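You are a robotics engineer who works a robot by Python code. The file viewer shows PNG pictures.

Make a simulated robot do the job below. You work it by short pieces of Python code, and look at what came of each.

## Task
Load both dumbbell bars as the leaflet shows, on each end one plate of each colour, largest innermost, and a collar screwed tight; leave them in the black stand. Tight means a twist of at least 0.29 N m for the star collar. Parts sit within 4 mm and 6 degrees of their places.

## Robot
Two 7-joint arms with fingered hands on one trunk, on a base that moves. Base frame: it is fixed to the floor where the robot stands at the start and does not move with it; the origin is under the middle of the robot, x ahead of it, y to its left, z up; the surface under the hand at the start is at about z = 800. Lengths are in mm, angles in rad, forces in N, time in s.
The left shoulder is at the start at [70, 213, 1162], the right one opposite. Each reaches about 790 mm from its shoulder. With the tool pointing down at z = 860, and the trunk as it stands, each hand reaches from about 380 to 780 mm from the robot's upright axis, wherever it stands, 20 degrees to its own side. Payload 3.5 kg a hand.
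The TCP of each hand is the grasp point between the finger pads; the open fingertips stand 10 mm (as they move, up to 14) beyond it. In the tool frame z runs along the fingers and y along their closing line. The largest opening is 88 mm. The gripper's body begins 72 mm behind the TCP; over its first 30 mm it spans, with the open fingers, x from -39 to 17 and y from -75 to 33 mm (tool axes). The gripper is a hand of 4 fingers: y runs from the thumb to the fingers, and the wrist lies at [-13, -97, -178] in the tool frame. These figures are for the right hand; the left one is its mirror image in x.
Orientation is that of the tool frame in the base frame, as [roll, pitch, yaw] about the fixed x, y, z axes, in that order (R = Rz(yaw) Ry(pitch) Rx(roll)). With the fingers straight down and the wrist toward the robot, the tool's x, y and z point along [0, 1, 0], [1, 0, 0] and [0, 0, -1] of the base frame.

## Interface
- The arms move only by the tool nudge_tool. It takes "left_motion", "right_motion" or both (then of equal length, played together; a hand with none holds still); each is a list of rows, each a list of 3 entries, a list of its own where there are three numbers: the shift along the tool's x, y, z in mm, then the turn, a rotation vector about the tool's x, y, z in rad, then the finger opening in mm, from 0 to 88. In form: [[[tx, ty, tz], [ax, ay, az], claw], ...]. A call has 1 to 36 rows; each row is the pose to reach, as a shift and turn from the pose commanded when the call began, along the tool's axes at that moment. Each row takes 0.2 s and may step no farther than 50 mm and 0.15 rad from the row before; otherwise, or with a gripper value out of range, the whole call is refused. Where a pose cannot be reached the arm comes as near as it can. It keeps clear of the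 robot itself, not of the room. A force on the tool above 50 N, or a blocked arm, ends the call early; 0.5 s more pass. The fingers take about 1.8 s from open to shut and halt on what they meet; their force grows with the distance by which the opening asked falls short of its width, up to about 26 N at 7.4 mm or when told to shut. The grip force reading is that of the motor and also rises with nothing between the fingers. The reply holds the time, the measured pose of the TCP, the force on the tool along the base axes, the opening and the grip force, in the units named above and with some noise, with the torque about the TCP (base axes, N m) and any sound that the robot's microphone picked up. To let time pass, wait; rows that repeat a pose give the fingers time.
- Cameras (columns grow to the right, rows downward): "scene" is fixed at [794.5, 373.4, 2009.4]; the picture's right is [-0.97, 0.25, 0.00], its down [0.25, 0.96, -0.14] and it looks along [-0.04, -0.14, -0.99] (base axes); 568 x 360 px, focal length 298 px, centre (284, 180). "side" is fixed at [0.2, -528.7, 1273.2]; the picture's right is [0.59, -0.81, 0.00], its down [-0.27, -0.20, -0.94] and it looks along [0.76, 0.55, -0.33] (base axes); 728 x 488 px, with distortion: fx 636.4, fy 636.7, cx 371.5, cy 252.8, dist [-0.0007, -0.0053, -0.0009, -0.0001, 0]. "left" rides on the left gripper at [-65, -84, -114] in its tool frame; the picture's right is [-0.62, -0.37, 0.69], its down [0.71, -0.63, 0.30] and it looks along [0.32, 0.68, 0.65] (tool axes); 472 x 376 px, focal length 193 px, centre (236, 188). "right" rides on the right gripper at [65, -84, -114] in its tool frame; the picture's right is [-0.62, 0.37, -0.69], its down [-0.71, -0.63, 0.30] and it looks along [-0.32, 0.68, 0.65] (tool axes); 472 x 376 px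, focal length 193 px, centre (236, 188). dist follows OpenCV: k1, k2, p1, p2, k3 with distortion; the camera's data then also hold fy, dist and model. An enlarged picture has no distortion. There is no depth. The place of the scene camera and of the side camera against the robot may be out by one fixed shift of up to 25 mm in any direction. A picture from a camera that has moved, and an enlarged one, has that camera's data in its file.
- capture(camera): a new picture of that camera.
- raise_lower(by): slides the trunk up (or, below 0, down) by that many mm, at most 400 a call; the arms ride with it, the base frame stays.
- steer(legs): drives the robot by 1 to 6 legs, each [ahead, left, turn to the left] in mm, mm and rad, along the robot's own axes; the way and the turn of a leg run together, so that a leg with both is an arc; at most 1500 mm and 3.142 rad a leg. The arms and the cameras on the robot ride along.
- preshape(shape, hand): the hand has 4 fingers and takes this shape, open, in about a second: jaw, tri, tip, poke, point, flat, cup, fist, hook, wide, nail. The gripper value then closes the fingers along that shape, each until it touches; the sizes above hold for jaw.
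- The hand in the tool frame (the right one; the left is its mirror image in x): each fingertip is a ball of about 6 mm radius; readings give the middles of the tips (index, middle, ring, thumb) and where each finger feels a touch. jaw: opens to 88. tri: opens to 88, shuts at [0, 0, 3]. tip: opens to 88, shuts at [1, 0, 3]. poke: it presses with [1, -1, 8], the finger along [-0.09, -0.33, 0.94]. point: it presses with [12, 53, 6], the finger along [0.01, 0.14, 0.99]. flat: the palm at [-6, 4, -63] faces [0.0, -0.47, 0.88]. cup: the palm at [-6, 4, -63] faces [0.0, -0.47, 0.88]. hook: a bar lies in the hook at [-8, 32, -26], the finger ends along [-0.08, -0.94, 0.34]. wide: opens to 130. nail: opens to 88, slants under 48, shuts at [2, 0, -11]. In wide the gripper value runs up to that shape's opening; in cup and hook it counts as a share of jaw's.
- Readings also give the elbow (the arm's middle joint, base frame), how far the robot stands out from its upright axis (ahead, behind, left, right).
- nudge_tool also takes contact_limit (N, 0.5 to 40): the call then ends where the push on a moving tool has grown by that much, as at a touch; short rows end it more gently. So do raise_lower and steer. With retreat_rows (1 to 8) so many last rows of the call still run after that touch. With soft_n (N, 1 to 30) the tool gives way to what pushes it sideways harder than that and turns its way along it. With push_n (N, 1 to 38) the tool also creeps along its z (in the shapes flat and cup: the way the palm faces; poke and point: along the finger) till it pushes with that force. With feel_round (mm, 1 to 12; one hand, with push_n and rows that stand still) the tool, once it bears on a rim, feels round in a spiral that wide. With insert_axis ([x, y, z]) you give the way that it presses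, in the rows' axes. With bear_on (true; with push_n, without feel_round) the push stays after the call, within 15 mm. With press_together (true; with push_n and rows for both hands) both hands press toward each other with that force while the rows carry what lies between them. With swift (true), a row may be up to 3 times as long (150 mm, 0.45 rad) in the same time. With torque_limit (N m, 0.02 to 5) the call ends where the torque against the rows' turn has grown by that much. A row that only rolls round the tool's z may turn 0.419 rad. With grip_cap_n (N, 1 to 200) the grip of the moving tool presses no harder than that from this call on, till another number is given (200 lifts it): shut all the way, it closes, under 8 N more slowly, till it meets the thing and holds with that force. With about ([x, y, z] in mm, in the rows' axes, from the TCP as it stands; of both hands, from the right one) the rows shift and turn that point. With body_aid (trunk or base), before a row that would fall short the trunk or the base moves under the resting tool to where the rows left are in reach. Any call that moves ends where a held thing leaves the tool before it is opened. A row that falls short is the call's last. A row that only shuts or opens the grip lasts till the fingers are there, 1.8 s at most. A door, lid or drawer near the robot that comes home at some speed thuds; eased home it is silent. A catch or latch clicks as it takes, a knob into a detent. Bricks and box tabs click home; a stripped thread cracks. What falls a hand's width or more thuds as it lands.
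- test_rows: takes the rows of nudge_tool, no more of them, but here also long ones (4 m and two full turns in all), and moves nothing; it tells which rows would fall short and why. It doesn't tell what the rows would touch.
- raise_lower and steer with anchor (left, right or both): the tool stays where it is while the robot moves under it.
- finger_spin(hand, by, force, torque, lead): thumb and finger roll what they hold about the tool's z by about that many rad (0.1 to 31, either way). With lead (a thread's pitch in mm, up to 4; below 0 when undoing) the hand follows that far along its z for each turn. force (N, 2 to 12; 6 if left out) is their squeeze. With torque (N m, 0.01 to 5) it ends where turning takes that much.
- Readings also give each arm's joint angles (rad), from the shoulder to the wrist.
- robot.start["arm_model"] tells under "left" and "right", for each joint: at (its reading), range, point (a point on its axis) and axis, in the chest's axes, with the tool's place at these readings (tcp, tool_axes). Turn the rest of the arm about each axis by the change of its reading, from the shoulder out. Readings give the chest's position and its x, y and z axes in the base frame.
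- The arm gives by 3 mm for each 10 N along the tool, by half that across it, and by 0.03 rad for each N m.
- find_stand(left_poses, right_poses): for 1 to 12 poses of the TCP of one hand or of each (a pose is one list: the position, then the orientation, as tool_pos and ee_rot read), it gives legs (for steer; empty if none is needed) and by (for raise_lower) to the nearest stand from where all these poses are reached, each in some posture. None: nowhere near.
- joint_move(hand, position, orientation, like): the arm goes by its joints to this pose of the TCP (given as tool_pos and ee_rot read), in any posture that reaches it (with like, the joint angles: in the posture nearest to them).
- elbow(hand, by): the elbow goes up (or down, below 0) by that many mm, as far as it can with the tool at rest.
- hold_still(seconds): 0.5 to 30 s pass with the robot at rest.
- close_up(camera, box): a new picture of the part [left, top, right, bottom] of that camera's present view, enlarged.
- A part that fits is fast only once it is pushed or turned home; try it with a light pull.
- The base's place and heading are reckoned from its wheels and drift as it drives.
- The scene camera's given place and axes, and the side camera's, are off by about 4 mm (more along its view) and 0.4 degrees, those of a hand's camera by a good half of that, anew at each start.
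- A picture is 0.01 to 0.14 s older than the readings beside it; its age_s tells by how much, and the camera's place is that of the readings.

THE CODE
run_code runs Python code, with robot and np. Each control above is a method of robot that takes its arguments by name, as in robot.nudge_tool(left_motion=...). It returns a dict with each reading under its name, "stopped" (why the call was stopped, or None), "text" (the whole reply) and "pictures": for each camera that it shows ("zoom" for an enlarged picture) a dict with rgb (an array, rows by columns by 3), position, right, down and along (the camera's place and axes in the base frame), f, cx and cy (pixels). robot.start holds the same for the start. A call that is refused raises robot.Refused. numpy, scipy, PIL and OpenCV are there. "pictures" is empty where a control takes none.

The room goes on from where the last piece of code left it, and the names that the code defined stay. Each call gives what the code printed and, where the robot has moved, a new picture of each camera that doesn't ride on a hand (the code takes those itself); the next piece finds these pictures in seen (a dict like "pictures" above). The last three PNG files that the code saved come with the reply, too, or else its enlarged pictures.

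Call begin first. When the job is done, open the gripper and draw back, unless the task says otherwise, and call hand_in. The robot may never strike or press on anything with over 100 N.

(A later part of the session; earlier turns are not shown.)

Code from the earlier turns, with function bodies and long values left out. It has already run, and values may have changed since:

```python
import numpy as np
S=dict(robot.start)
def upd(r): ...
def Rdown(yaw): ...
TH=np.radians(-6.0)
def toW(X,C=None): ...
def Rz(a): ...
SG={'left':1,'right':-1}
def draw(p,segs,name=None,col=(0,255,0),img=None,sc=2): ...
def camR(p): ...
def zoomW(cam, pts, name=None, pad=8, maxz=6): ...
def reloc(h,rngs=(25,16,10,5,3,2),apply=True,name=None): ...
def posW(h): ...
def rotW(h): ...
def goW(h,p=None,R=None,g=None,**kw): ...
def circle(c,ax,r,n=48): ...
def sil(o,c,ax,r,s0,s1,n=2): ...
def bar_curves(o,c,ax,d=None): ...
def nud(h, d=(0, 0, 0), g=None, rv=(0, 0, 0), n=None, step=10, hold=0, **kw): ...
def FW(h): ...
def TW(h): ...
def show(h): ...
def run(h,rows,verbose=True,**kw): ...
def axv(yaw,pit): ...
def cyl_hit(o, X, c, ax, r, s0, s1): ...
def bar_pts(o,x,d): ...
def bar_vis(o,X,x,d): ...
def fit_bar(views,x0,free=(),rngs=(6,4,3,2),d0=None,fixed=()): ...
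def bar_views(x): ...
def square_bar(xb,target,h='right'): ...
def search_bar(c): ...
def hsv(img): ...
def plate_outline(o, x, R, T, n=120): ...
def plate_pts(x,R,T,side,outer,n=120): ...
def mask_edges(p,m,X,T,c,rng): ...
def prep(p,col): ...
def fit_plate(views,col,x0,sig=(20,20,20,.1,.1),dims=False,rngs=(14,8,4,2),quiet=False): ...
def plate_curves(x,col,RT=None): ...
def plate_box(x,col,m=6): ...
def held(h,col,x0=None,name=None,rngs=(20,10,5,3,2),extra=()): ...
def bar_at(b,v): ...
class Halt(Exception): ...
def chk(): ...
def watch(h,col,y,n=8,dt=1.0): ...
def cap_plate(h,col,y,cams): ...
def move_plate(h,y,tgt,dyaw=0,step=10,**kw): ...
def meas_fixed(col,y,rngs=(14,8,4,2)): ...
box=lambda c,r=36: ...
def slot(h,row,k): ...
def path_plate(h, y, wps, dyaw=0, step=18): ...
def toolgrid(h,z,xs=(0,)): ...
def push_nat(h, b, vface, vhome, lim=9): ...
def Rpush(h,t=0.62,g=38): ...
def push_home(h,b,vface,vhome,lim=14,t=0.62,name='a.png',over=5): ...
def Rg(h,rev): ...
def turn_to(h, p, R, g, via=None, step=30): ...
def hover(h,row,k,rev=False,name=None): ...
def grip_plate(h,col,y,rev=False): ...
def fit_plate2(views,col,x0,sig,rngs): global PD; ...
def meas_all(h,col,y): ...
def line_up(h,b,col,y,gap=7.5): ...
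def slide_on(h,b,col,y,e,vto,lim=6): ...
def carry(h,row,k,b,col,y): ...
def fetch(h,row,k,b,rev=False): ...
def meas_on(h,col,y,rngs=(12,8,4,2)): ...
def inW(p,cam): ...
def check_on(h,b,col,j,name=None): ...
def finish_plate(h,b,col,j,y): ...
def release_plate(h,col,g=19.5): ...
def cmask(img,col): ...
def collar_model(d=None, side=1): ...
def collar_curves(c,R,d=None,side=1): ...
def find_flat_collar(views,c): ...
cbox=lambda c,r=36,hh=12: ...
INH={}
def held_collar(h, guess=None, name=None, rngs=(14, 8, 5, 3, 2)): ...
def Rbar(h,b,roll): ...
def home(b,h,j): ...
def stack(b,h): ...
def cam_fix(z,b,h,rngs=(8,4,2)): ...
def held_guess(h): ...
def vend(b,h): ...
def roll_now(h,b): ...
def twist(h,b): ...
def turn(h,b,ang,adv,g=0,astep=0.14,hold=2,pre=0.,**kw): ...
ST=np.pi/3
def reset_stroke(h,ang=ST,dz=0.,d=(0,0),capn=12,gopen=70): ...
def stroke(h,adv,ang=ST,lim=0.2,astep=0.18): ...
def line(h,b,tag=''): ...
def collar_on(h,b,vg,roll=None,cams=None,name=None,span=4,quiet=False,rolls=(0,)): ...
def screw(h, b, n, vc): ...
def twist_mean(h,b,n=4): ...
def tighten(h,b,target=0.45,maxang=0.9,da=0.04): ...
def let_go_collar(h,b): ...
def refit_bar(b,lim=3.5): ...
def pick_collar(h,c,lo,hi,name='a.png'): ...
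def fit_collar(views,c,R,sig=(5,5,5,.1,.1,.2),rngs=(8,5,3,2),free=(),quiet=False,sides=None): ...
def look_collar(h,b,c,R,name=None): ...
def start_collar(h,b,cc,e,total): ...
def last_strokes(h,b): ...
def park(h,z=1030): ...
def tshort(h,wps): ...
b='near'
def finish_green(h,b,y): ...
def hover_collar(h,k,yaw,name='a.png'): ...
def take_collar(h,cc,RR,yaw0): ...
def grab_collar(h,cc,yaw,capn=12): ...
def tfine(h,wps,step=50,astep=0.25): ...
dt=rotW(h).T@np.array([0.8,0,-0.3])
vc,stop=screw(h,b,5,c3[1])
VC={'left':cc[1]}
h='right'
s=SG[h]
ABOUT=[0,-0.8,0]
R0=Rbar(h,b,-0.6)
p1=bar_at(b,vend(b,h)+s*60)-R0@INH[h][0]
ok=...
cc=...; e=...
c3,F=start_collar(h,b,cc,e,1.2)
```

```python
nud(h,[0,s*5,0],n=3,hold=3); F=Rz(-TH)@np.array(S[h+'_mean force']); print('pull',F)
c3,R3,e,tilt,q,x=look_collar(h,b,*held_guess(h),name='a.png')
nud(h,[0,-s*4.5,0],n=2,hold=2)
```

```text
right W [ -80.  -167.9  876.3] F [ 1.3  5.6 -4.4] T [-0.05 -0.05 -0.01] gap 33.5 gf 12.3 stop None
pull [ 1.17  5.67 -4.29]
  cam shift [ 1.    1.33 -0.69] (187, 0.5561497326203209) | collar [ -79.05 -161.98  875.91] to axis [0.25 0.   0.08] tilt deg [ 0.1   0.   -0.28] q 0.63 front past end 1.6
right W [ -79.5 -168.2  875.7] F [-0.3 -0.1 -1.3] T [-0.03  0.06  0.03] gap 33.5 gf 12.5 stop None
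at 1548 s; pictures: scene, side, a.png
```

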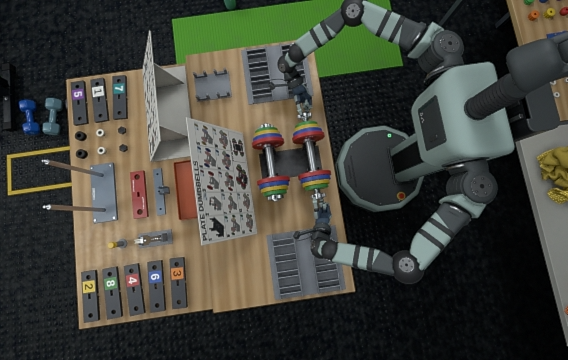

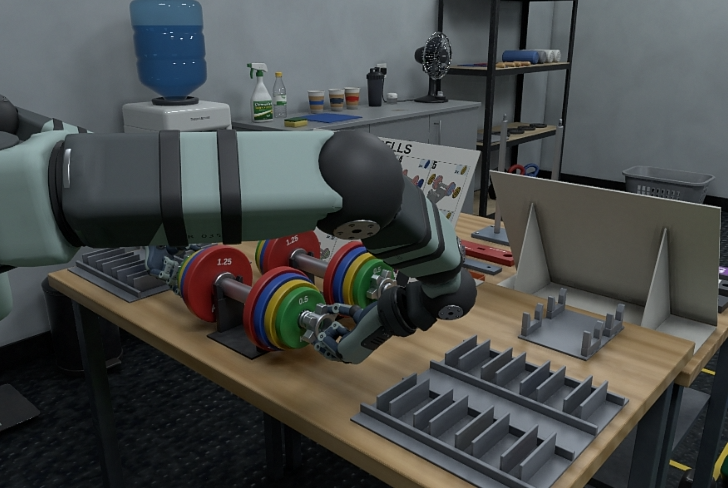

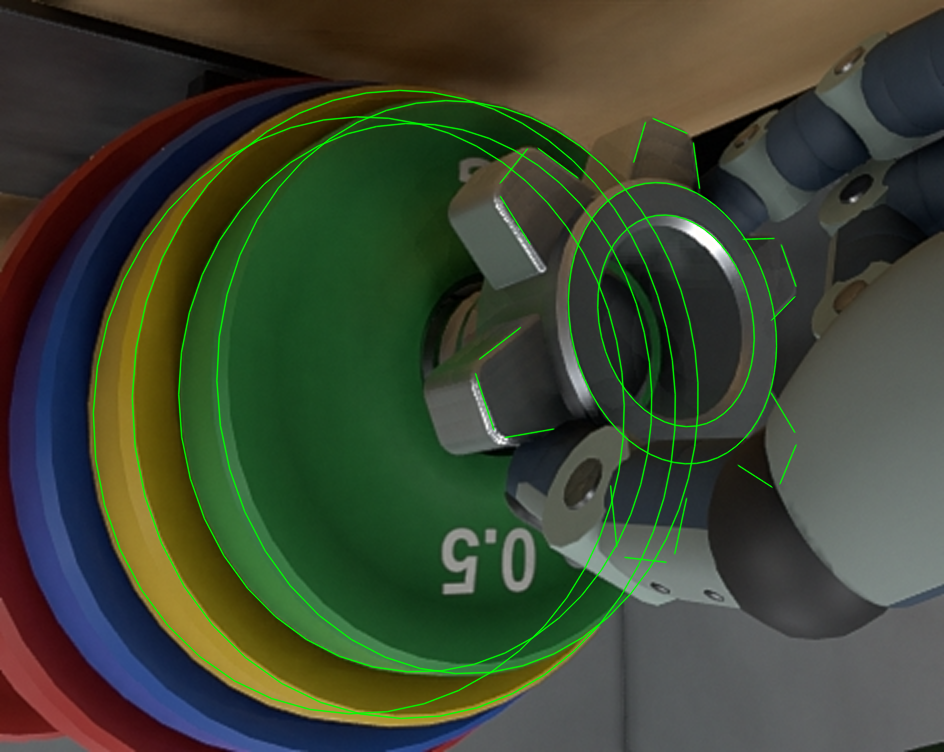

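```python
reset_stroke(h,dz=0.5); chk(); line(h,b,'grip ')
vc,stop=screw(h,b,6,c3[1])
cc,a,q=collar_on(h,b,vc); print(vc,stop,roll_now(h,b))
if not stop and abs(cc[1]-vc)<2.5:
    vc,stop=screw(h,b,6,cc[1])
    cc,a,q=collar_on(h,b,vc,name='a.png'); print(vc,stop,roll_now(h,b))
```

```text
grip  roll -0.44 p [ -78.7 -166.8  875.1] F [-0.1  0.1  0. ] twist -0.00 gap 35.7 gf 7.5 
turn  roll 0.60 p [ -79.4 -163.8  875.1] F [-0.2  0.1 -0.2] twist -0.03 gap 34.4 gf 11.4 
turn  roll 0.60 p [ -78.2 -160.9  875.4] F [-0.4 -0.9 -0.1] twist -0.03 gap 33.8 gf 5.0 
  collar v -155.39 roll -0.447 q 0.55  gap to plate 16.47  hand behind it 5.9
-155.97925766793583 False -0.44800135874569735
turn  roll 0.60 p [ -81.6 -159.   875.5] F [1.  0.7 0.3] twist -0.06 gap 33.8 gf 11.9 
turn  roll 0.60 p [ -80.2 -155.7  876.4] F [ 1.  -1.   0.1] twist -0.07 gap 34.7 gf 5.2 
  collar v -149.54 roll -0.435 q 0.54  gap to plate 10.62  hand behind it 7.9
-149.3944300717554 False -0.44599698355946943
at 1644 s; pictures: scene, side, a.png
```

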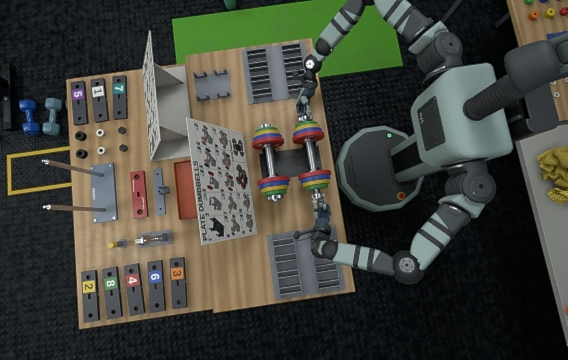

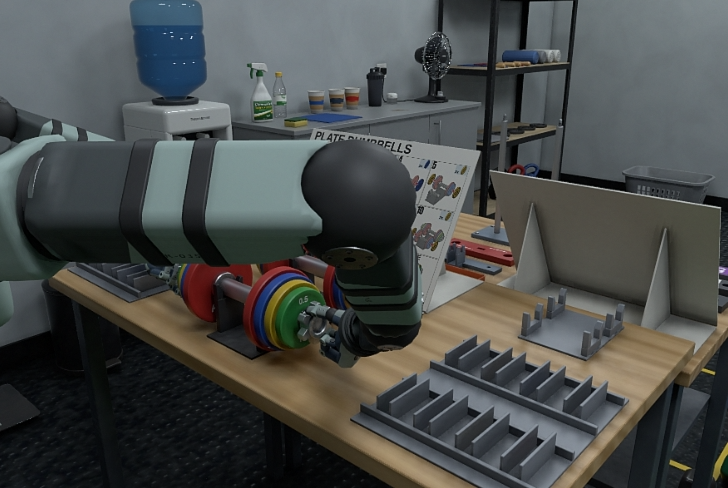

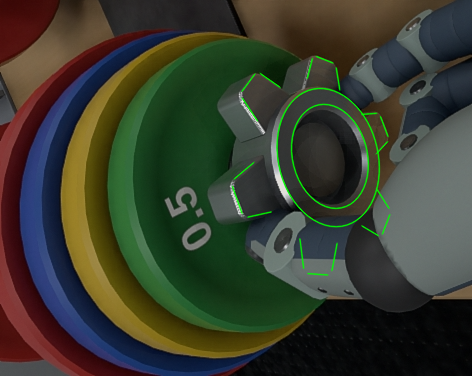

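```python
vc,stop=screw(h,b,8,cc[1])
cc,a,q=collar_on(h,b,vc,name='a.png'); print(vc,stop,roll_now(h,b))
```

```text
turn  roll 0.60 p [ -79.5 -153.1  876.9] F [-1.1  0.3  0.2] twist -0.05 gap 34.9 gf 6.3 
turn  roll 0.60 p [ -80.1 -148.5  874.7] F [ 1.3 -0.2  0.3] twist -0.04 gap 32.3 gf 11.9 
  collar v -141.65 roll -0.447 q 0.61  gap to plate 2.73  hand behind it 3.9
-141.53993146514264 False -0.44399507083217465
at 1702 s; pictures: scene, side, a.png
```

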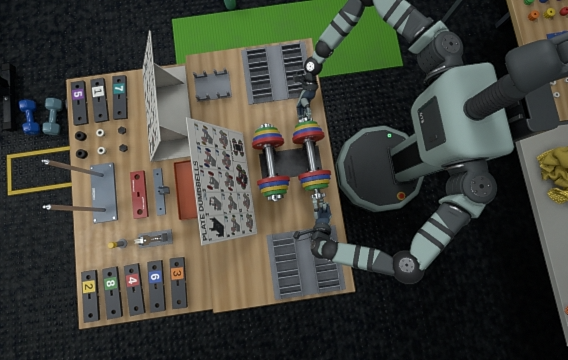

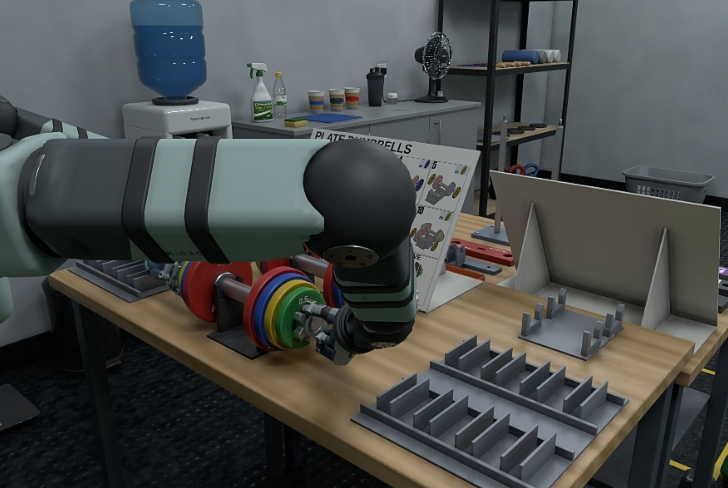

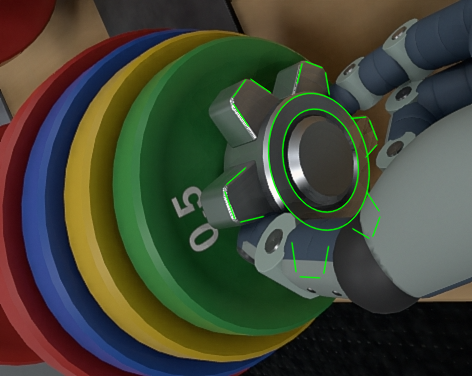

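```python
run(h,[[[0,0,0],[0,0,0],60.],[[0,0,-2.5],[0,0,0],60.],[[0,0,-2.5],[0,0,0],60.],[[0,0,-2.5],[0,0,0],0.],[[0,0,-2.5],[0,0,0],0.],[[0,0,-2.5],[0,0,0],0.]],grip_cap_n=13); nud(h,hold=2)
print(last_strokes(h,b))
cc,a,q=collar_on(h,b,home(b,h,4)+s*10,name='a.png'); print(roll_now(h,b),twist_mean(h,b))
```

```text
right W [ -78.3 -149.3  878. ] F [0.5 1.3 0.8] T [-0.02 -0.03  0.01] gap 34.4 gf 5.8 stop None
right W [ -78.2 -149.2  877.8] F [-0.   2.   1.1] T [ 0.   -0.03  0.  ] gap 34.8 gf 6.1 stop None
turn  roll 0.60 p [ -80.4 -148.2  876.4] F [ 0.4  1.2 -0.4] twist -0.06 gap 34.7 gf 13.1 
right W [ -78.7 -147.9  874.1] F [1.5 0.5 0.4] T [ 0.02  0.02 -0.01] gap 35.0 gf 5.6 stop None
turn  roll 0.60 p [ -80.8 -147.   876.3] F [-1.3 -0.3 -0.2] twist -0.03 gap 33.3 gf 11.0 
right W [ -79.2 -148.1  875.3] F [-0.4  0.3 -0.4] T [0.05 0.04 0.  ] gap 34.3 gf 6.1 stop None
turn  roll 0.60 p [ -79.5 -146.2  875.7] F [-0.1 -0.  -0.2] twist -0.06 gap 34.0 gf 13.3 
right W [ -79.1 -145.6  875.5] F [1.1 1.3 0.8] T [-0.02 -0.03 -0.06] gap 34.1 gf 12.4 stop None
  | ['stopped in row 5 (right hand): the torque grew by the amount asked; the commanded pose is now the measured one']
turn  roll -0.20 p [ -79.  -145.5  875.6] F [0.4 0.7 0.1] twist -0.12 gap 34.0 gf 13.1 stopped in row 5 (right hand): the torque grew by the amount asked; the commanded pose is now the measured one
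True
  collar v -139.09 roll -0.167 q 0.54  gap to plate 0.16  hand behind it 6.4
-0.19600439819443768 -0.048346535039566485
at 1742 s; pictures: scene, side, a.png
```

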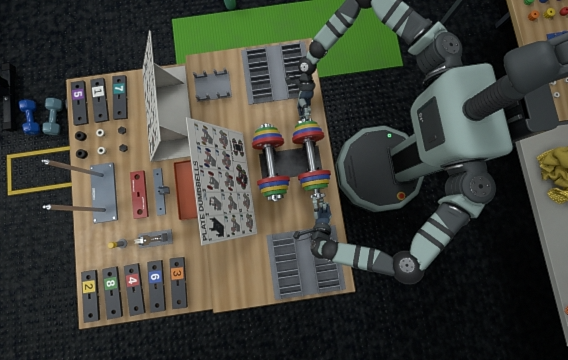

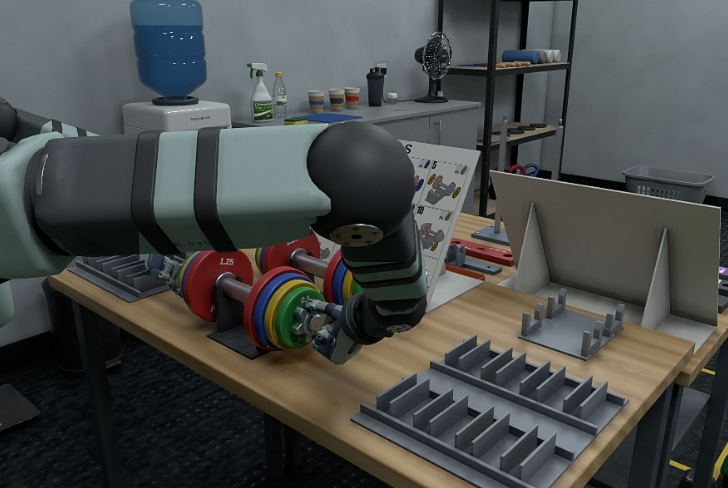

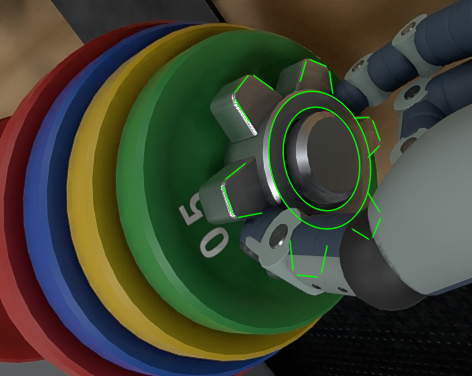

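```python
run(h,[[[0,0,0],[0,0,0],0.]]*3,verbose=False,about=ABOUT,grip_cap_n=20)
ok=tighten(h,b,0.48,maxang=0.72); print(ok,twist_mean(h,b))
cc,a,q=collar_on(h,b,home(b,h,4)+s*10,name='a.png')
```

```text
roll -0.16 twist 0.12 F [-2.7 -0.4  0.2] gap 31.8 gf 19.2 tips x 4.4 -0.4
  roll -0.12 twist 0.14 F [-2.9  0.5  0.1] gap 31.8 gf 20.1 tips x 4.4 1.2
  roll -0.08 twist 0.22 F [-4.3 -0.1 -0.1] gap 32.4 gf 20.1 tips x 4.4 1.4
  roll -0.04 twist 0.18 F [-4.3 -0.5 -0.1] gap 32.1 gf 20.1 tips x 4.4 3.6
  roll -0.00 twist 0.27 F [-6.2  0.   1.2] gap 32.3 gf 19.9 tips x 4.4 3.7
  roll 0.03 twist 0.24 F [-7.7  0.7  1.2] gap 32.0 gf 19.5 tips x 4.4 2.4
  roll 0.07 twist 0.30 F [-7.1 -0.8  2.1] gap 32.0 gf 20.2 tips x 4.4 2.4
  roll 0.11 twist 0.28 F [-7.4 -0.7  0.4] gap 32.2 gf 19.8 tips x 4.4 1.4
  roll 0.15 twist 0.29 F [-7.  -0.2  1.5] gap 32.2 gf 19.6 tips x 4.4 1.4
  roll 0.19 twist 0.34 F [-6.6 -0.2 -0. ] gap 31.9 gf 20.1 tips x 4.8 2.3
  roll 0.23 twist 0.36 F [-6.4  0.2  0.6] gap 31.9 gf 19.9 tips x 4.8 0.6
  roll 0.27 twist 0.37 F [-6.1  0.5  1.2] gap 32.0 gf 20.4 tips x 4.8 0.6
  roll 0.31 twist 0.46 F [-5.5  0.2  1.1] gap 31.8 gf 19.8 tips x 4.8 0.2
  roll 0.34 twist 0.50 F [-5.1 -0.   0.6] gap 31.7 gf 19.5 tips x 3.4 -1.4
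True -0.4328464105758112
  collar v -139.22 roll 0.238 q 0.51  gap to plate 0.30  hand behind it 6.9
at 1755 s; pictures: scene, side, a.png
```

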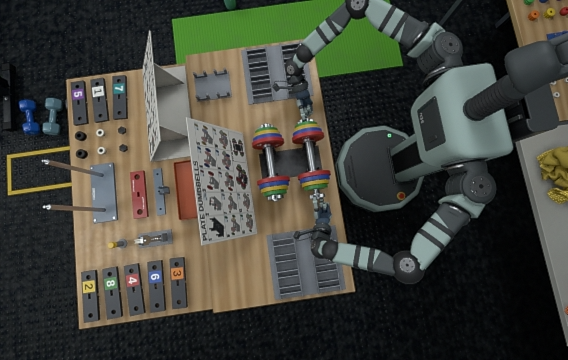

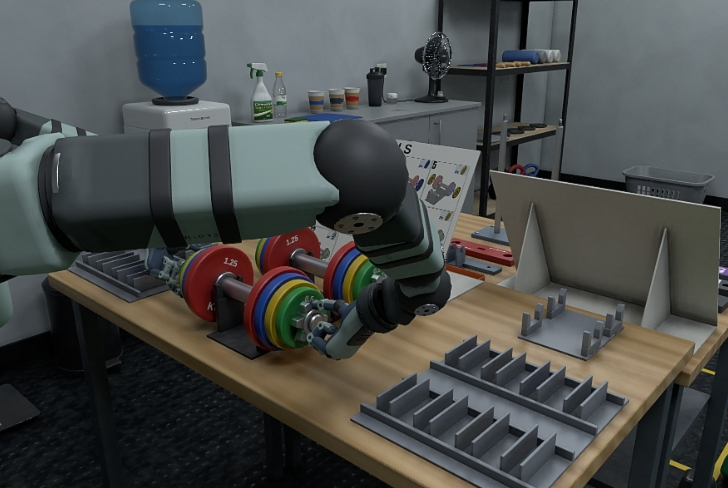

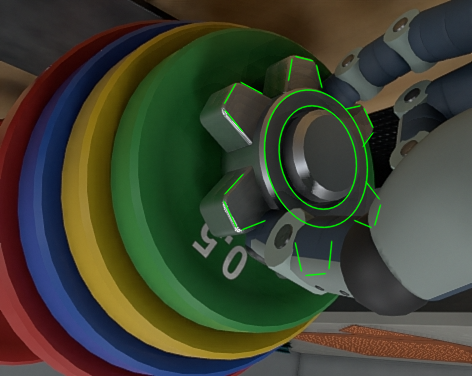

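```python
ok=tighten(h,b,0.56,maxang=0.075); print(ok,twist_mean(h,b),S[h+'_touch'])
let_go_collar(h,b)
goW(h,[-100,-270,1040],Rdown(0),72,astep=0.14); chk()
refit_bar(b)
h='left'; s=SG[h]; ABOUT=[0.3,1.5,0]
cc,a,q=collar_on(h,b,VC['left'],name='a.png',rolls=(-.45,-.3,-.15,0,.15,.3,.45),span=2); print(roll_now(h,b),posW(h))
```

```text
roll 0.38 twist 0.50 F [-4.9 -0.8  0.8] gap 31.7 gf 20.3 tips x 3.4 -1.0
  roll 0.42 twist 0.55 F [-4.9 -0.7  0.9] gap 31.9 gf 20.0 tips x 4.1 -1.0
False -0.47893826110481985 [[4.1, 19.8, 4.5], None, None, [0.8, -21.1, 1.9]]
right W [ -81.5 -146.7  876. ] F [-4.7 -0.5  0.5] T [-0.04 -0.39 -0.01] gap 31.7 gf 20.0 stop None
right W [ -81.1 -146.8  875.7] F [ 0.1  0.5 -0.6] T [ 0.   -0.01 -0.02] gap 71.9 gf 0.2 stop None
right W [ -80.3 -181.8  875.7] F [1.  0.3 0. ] T [-0.02 -0.04  0.  ] gap 71.9 gf 0.1 stop None
right W [ -78.2 -201.6  966.2] F [-0.2  0.2  0.1] T [0.   0.   0.01] gap 71.9 gf 0.0 stop None
right W [-101.6 -269.6 1040.2] F [ 0.6 -0.6 -0.4] T [ 0.01 -0.01  0.  ] gap 71.9 gf 0.1 stop None
bar c [-78.34  -0.71 875.95] yaw,pitch deg [-0.05  0.01] n 399 in 0.74 {}
  collar v 155.00 roll -0.751 q 0.64  gap to plate 17.61  hand behind it 6.0
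-0.44701258853886117 [-79.62 161.03 875.4 ]
at 1769 s; pictures: scene, side, a.png
```

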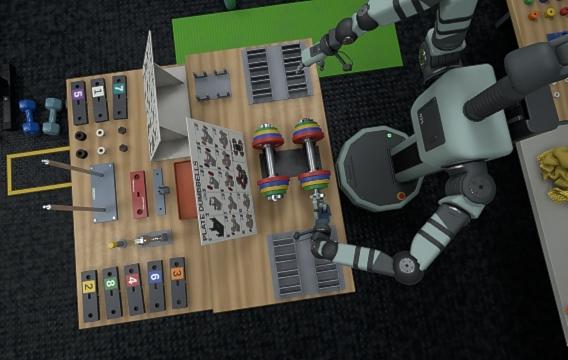

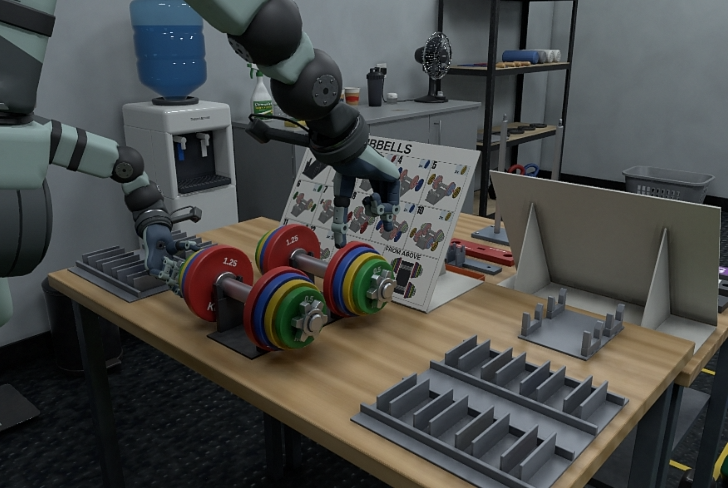

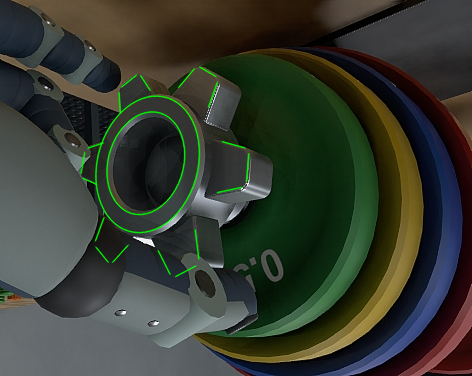

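```python
d=bar_at(b,cc[1])-(posW(h)+rotW(h)@np.array(ABOUT)); d[1]=0; print(d)
dt=rotW(h).T@np.clip(d,-2.5,2.5)
reset_stroke(h,ang=roll_now(h,b)-(a+0.02),d=dt[:2]); chk(); nud(h,hold=2); line(h,b,'grip '); print(S[h+'_fingertips'])
ang=0.56-roll_now(h,b)
stroke(h,ang*6/2/np.pi,ang=ang); line(h,b,'turn '); chk()
F=Rz(-TH)@np.array(S[h+'_mean force']); dt=rotW(h).T@(np.clip(F*0.12,-.6,.6)*[1,0,1]); reset_stroke(h,d=dt[:2]); chk()
vc,stop=screw(h,b,6,cc[1]-ang*6/2/np.pi)
cc,a,q=collar_on(h,b,vc,name='a.png'); print(vc,stop,roll_now(h,b))
```

```text
[2.33 0.   1.79]
left W [-78.2 160.6 876. ] F [-1.  -0.1  0.1] T [ 0.05  0.02 -0.03] gap 35.3 gf 5.9 stop None
grip  roll -0.73 p [-78.2 160.6 876. ] F [-1.5 -0.1 -0.1] twist -0.02 gap 35.3 gf 5.9 
[[0.5, 24.6, 4.5], [7.9, -2.0, -47.7], [20.9, -3.9, -53.7], [0.1, -24.1, 2.0]]
turn  roll 0.55 p [-78.4 160.1 876.5] F [ 0.5 -1.5  0.1] twist -0.02 gap 35.1 gf 5.9 
turn  roll 0.55 p [-79.1 156.5 878.3] F [-0.6 -1.  -0.2] twist -0.04 gap 36.0 gf 5.4 
turn  roll 0.56 p [-78.9 154.4 878. ] F [ 0.2 -0.1 -0.3] twist -0.00 gap 35.0 gf 12.4 
  collar v 148.10 roll -0.501 q 0.58  gap to plate 10.71  hand behind it 5.8
147.7651903730449 False -0.48901694144052466
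at 1826 s; pictures: scene, side, a.png
```

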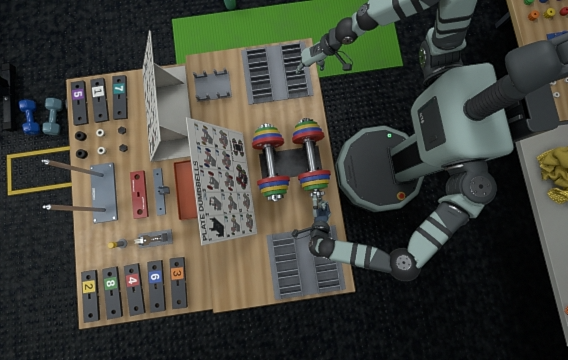

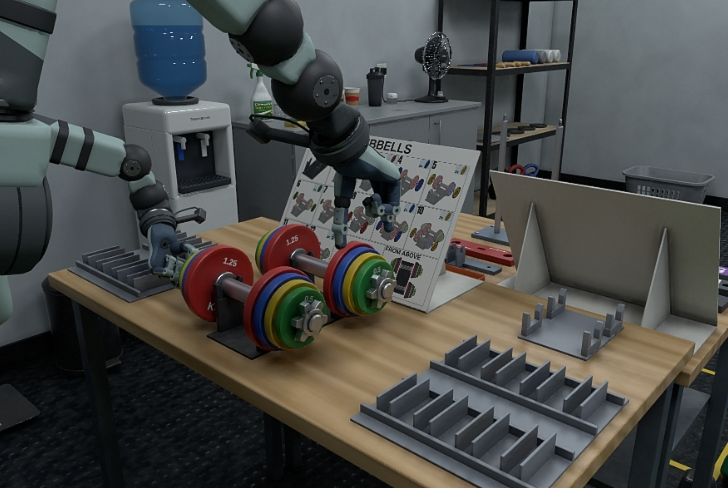

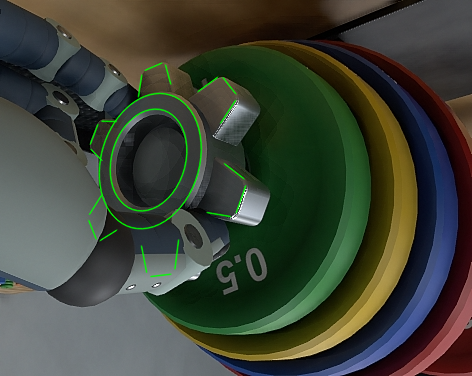

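```python
vc,stop=screw(h,b,8,cc[1])
cc,a,q=collar_on(h,b,vc); print(vc,stop,roll_now(h,b))
behind=(posW(h)[1]-cc[1])*s
if not stop and 3.5<behind<7.5:
    nud(h,hold=2); print(last_strokes(h,b))
    cc,a,q=collar_on(h,b,home(b,h,4)+s*10,name='a.png'); print(roll_now(h,b),twist_mean(h,b))
```

```text
turn  roll 0.56 p [-78.9 150.1 878.4] F [-1.2 -1.7 -2. ] twist -0.06 gap 35.7 gf 12.2 
turn  roll 0.56 p [-79.8 147.9 878.8] F [-0.7 -0.5  0.4] twist -0.05 gap 36.0 gf 11.9 
  collar v 140.24 roll -0.523 q 0.61  gap to plate 2.85  hand behind it 5.6
140.09955343528057 False -0.490048292745447
left W [-77.8 145.8 877.4] F [-0.3  0.1 -0.5] T [-0.    0.04 -0.02] gap 35.1 gf 10.8 stop None
turn  roll 0.56 p [-80.2 144.8 877.8] F [-0.2 -1.9  0.2] twist -0.07 gap 34.6 gf 11.7 
left W [-76.4 144.  877.5] F [ 1.  -0.3 -0.8] T [ 0.01 -0.04  0.  ] gap 35.8 gf 6.5 stop None
turn  roll 0.55 p [-78.9 142.3 877.3] F [-0.3 -0.9  0.1] twist -0.04 gap 34.5 gf 13.0 
left W [-76.4 144.4 878. ] F [-0.8 -0.2  0.1] T [ 0.03 -0.01  0.01] gap 35.6 gf 8.2 stop None
  | ['stopped in row 16 (left hand): the torque grew by the amount asked; the commanded pose is now the measured one']
turn  roll 0.53 p [-78.8 144.2 877. ] F [-0.9 -0.2  0.2] twist -0.13 gap 29.4 gf 13.2 stopped in row 16 (left hand): the torque grew by the amount asked; the commanded pose is now the measured one
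True
  collar v 137.79 roll 0.477 q 0.46  gap to plate 0.40  hand behind it 6.4
0.5349949572328563 -0.06583021698508487
at 1911 s; pictures: scene, side, a.png
```

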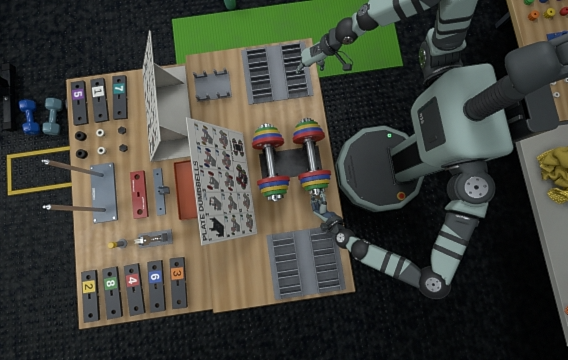

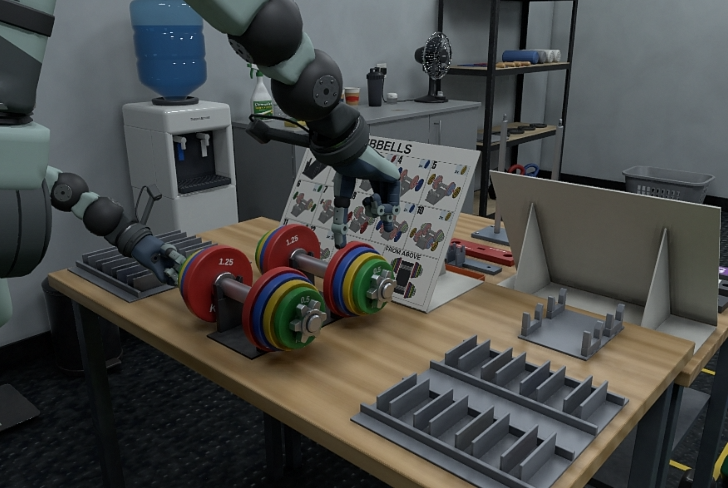

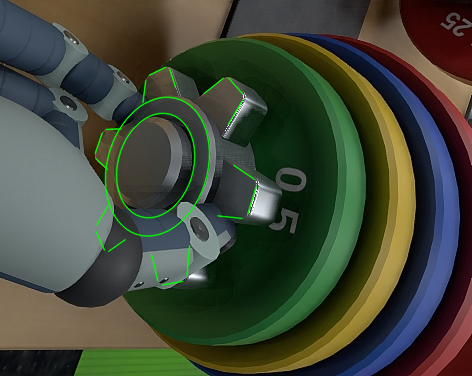

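```python
reset_stroke(h,ang=ST+0.03,capn=13,dz=0.5); chk(); nud(h,hold=3)
run(h,[[[0,0,0],[0,0,0],0.]]*3,verbose=False,about=ABOUT,grip_cap_n=20); line(h,b,'grip ')
ok=tighten(h,b,0.52,maxang=1.0); print(ok,twist_mean(h,b),S[h+'_touch'])
cc,a,q=collar_on(h,b,home(b,h,4)+s*10,name='a.png')
```

```text
left W [-77.8 143.4 877.1] F [-0.3 -0.  -0.3] T [-0.03  0.11  0.  ] gap 35.1 gf 13.3 stop None
grip  roll -0.54 p [-77.9 143.4 877.3] F [-1.1 -0.2  0.2] twist -0.14 gap 33.4 gf 19.6 
  roll -0.50 twist 0.05 F [-0.4 -1.6 -0.4] gap 31.3 gf 9.0 tips x 1.3 -1.2
  roll -0.46 twist 0.03 F [ 0.2 -2.2  0.1] gap 31.8 gf 20.1 tips x 1.3 0.9
  roll -0.42 twist 0.03 F [-0.7 -1.8 -0.2] gap 32.4 gf 20.0 tips x 0.7 2.3
  roll -0.39 twist 0.04 F [-3.8 -1.7  0.1] gap 33.2 gf 20.2 tips x -3.3 3.5
  roll -0.34 twist -0.03 F [-4.1 -0.9 -0.2] gap 33.6 gf 20.4 tips x -3.3 -0.6
  roll -0.30 twist 0.01 F [-4.  -0.4 -0. ] gap 33.2 gf 20.5 tips x -3.5 -3.1
  roll -0.26 twist 0.06 F [-3.4 -0.5  0.2] gap 33.2 gf 19.7 tips x -3.5 -4.2
  roll -0.22 twist 0.11 F [-2.8 -1.5  0.1] gap 33.1 gf 20.8 tips x -3.5 -4.2
  roll -0.18 twist 0.07 F [-0.4 -1.4  0.4] gap 32.0 gf 17.9 tips x -0.1 -3.0
  roll -0.14 twist 0.07 F [ 1.8 -1.  -0.5] gap 31.6 gf 20.3 tips x 1.1 -3.0
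  roll -0.11 twist 0.20 F [-0.6 -0.9 -0.4] gap 31.6 gf 20.5 tips x 0.0 -2.3
  roll -0.07 twist 0.32 F [-2.4 -1.3  0.3] gap 31.5 gf 20.6 tips x -0.1 -2.3
  roll -0.03 twist 0.34 F [-2.6 -1.4 -0.3] gap 31.5 gf 20.4 tips x -0.1 -2.3
  roll 0.00 twist 0.48 F [-2.4 -0.6  0.5] gap 31.5 gf 19.8 tips x -0.1 -2.3
  roll 0.04 twist 0.50 F [-2.8 -0.   0. ] gap 31.7 gf 19.9 tips x -0.1 -0.6
  roll 0.08 twist 0.52 F [-3.4 -0.1 -0.1] gap 31.7 gf 19.6 tips x -0.1 -0.1
True -0.5443563850925517 [[0.1, 21.7, 3.4], None, None, [2.2, -19.7, 2.4]]
  collar v 137.62 roll 0.014 q 0.51  gap to plate 0.23  hand behind it 5.7
at 1934 s; pictures: scene, side, a.png
```

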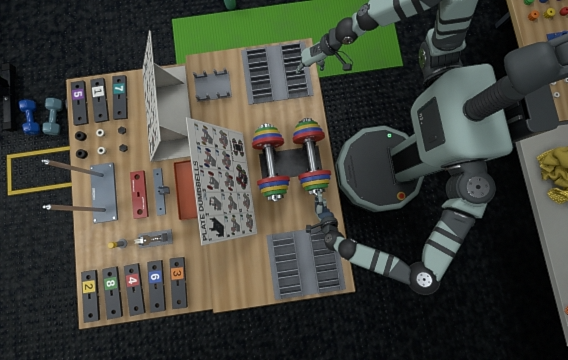

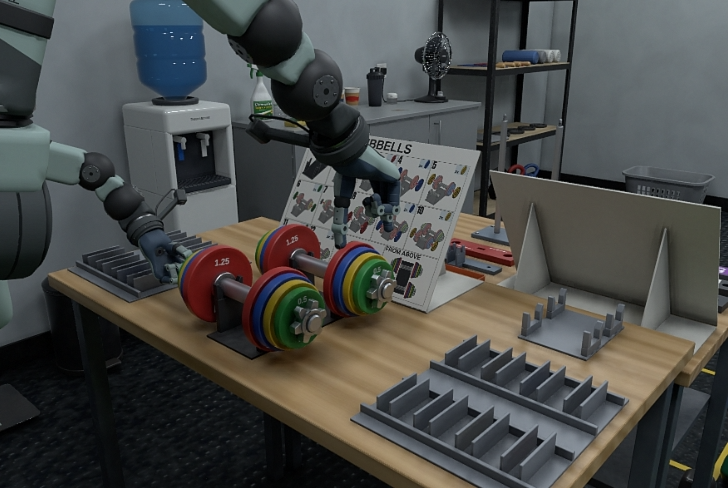

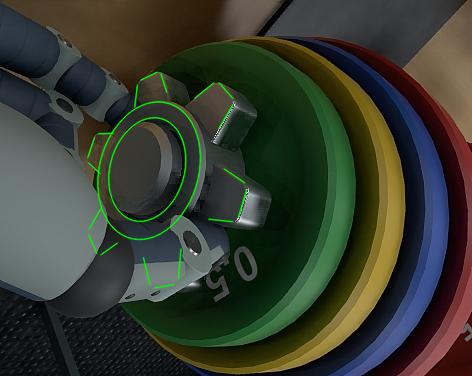

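```python
let_go_collar(h,b)
goW(h,[-160,320,1080],Rdown(0),88,astep=0.14); chk()
goW('right',[-160,-320,1080],Rdown(0),88,astep=0.14); chk()
upd(robot.hold_still(seconds=3))
refit_bar('near'); refit_bar('far')
for bb in('far','near'):
    for hh in('left','right'):
        cc,a,q=collar_on(hh,bb,home(bb,hh,4)+SG[hh]*10,roll=0,cams=['scene','side'] if hh=='right' else ['scene'],rolls=(-.45,-.3,-.15,0,.15,.3,.45),span=0,quiet=True)
        print(bb,hh,'collar',cc,'gap to plate %.2f q %.2f'%((cc[1]-home(bb,hh,4))*SG[hh]-10,q))
pts=[[u,v,z] for u in(-160,160) for v in(-170,170) for z in(800,940)]
zoomW('scene',pts,'a.png'); zoomW('side',pts,'b.png')
zoomW('scene',[[177,-155,800],[177,262,800],[332,-155,1066],[332,262,1066]],'c.png')
```

```text
left W [-77.1 142.6 875.7] F [ 1.6 -0.2  0.7] T [0.06 0.34 0.  ] gap 31.3 gf 19.5 stop None
left W [-78.2 142.6 878.4] F [0.  0.  0.9] T [-0.    0.01  0.  ] gap 69.3 gf 0.0 stop None
left W [-77.8 176.5 878.3] F [-0.4 -0.3 -0.3] T [ 0.01 -0.02  0.02] gap 69.3 gf 0.0 stop None
left W [-78.1 196.6 967.4] F [0.6 0.1 0.4] T [ 0.02  0.   -0.03] gap 69.3 gf 0.0 stop None
left W [-160.5  320.9 1081.7] F [-1.1  0.5  0.2] T [-0.03 -0.02  0.04] gap 80.6 gf 0.1 stop None
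right W [-159.2 -321.  1079.2] F [ 0.4  0.6 -0.1] T [ 0.02 -0.03  0.  ] gap 81.7 gf 0.0 stop None
bar c [-79.48  -0.53 875.95] yaw,pitch deg [-0.07 -0.02] n 396 in 0.78 {}
bar c [ 79.53  -1.37 876.14] yaw,pitch deg [-0.15  0.  ] n 433 in 0.73 {}
far left collar [ 79.87 135.52 876.15] gap to plate -1.22 q 0.41
far right collar [  79.17 -140.06  876.15] gap to plate 0.59 q 0.40
near left collar [-79.32 137.29 875.91] gap to plate -0.29 q 0.47
near right collar [ -79.68 -139.24  875.98] gap to plate 0.62 q 0.39
at 1966 s; pictures: scene, side, a.png, b.png, c.png
```

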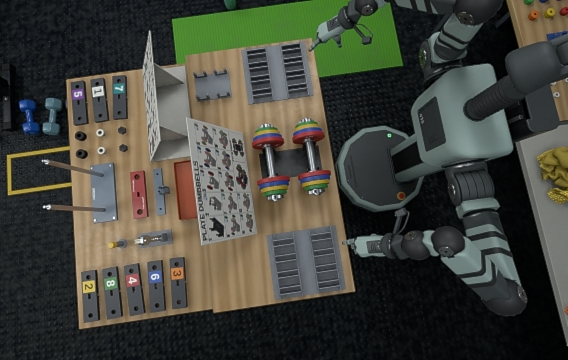

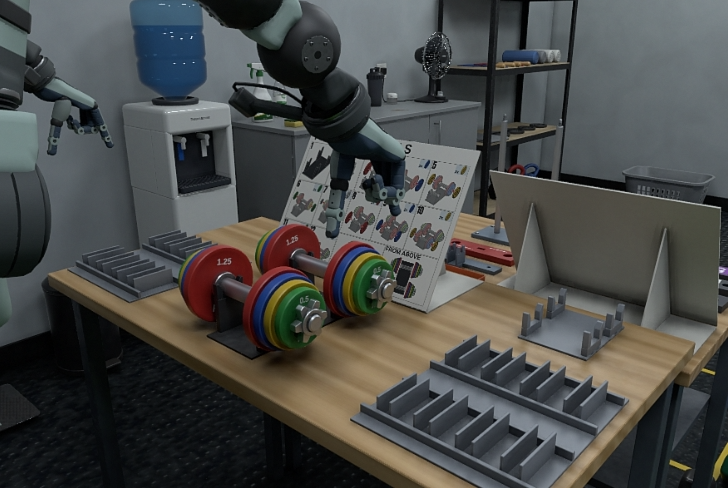

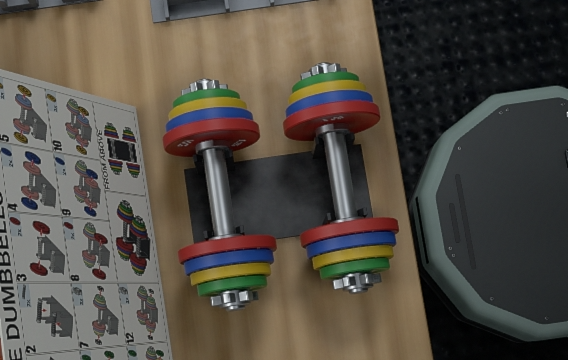

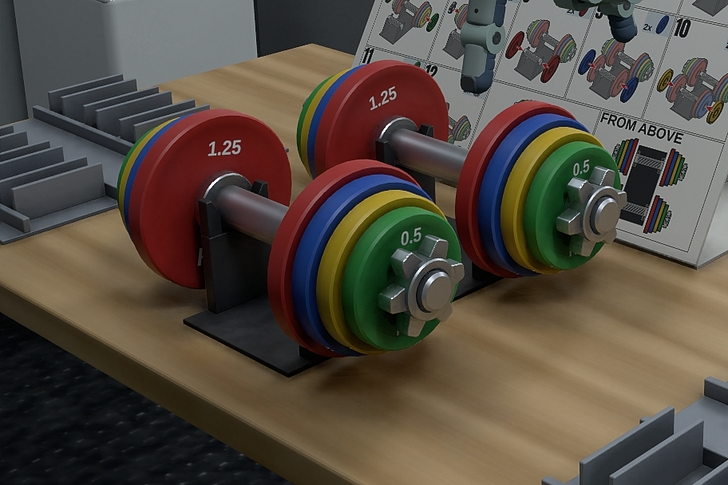

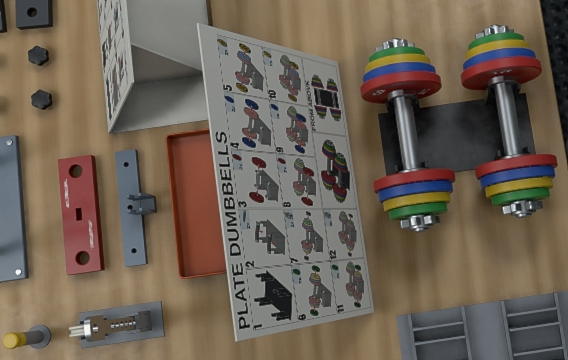

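Request:
hand_in()

```text
Handed in.
```

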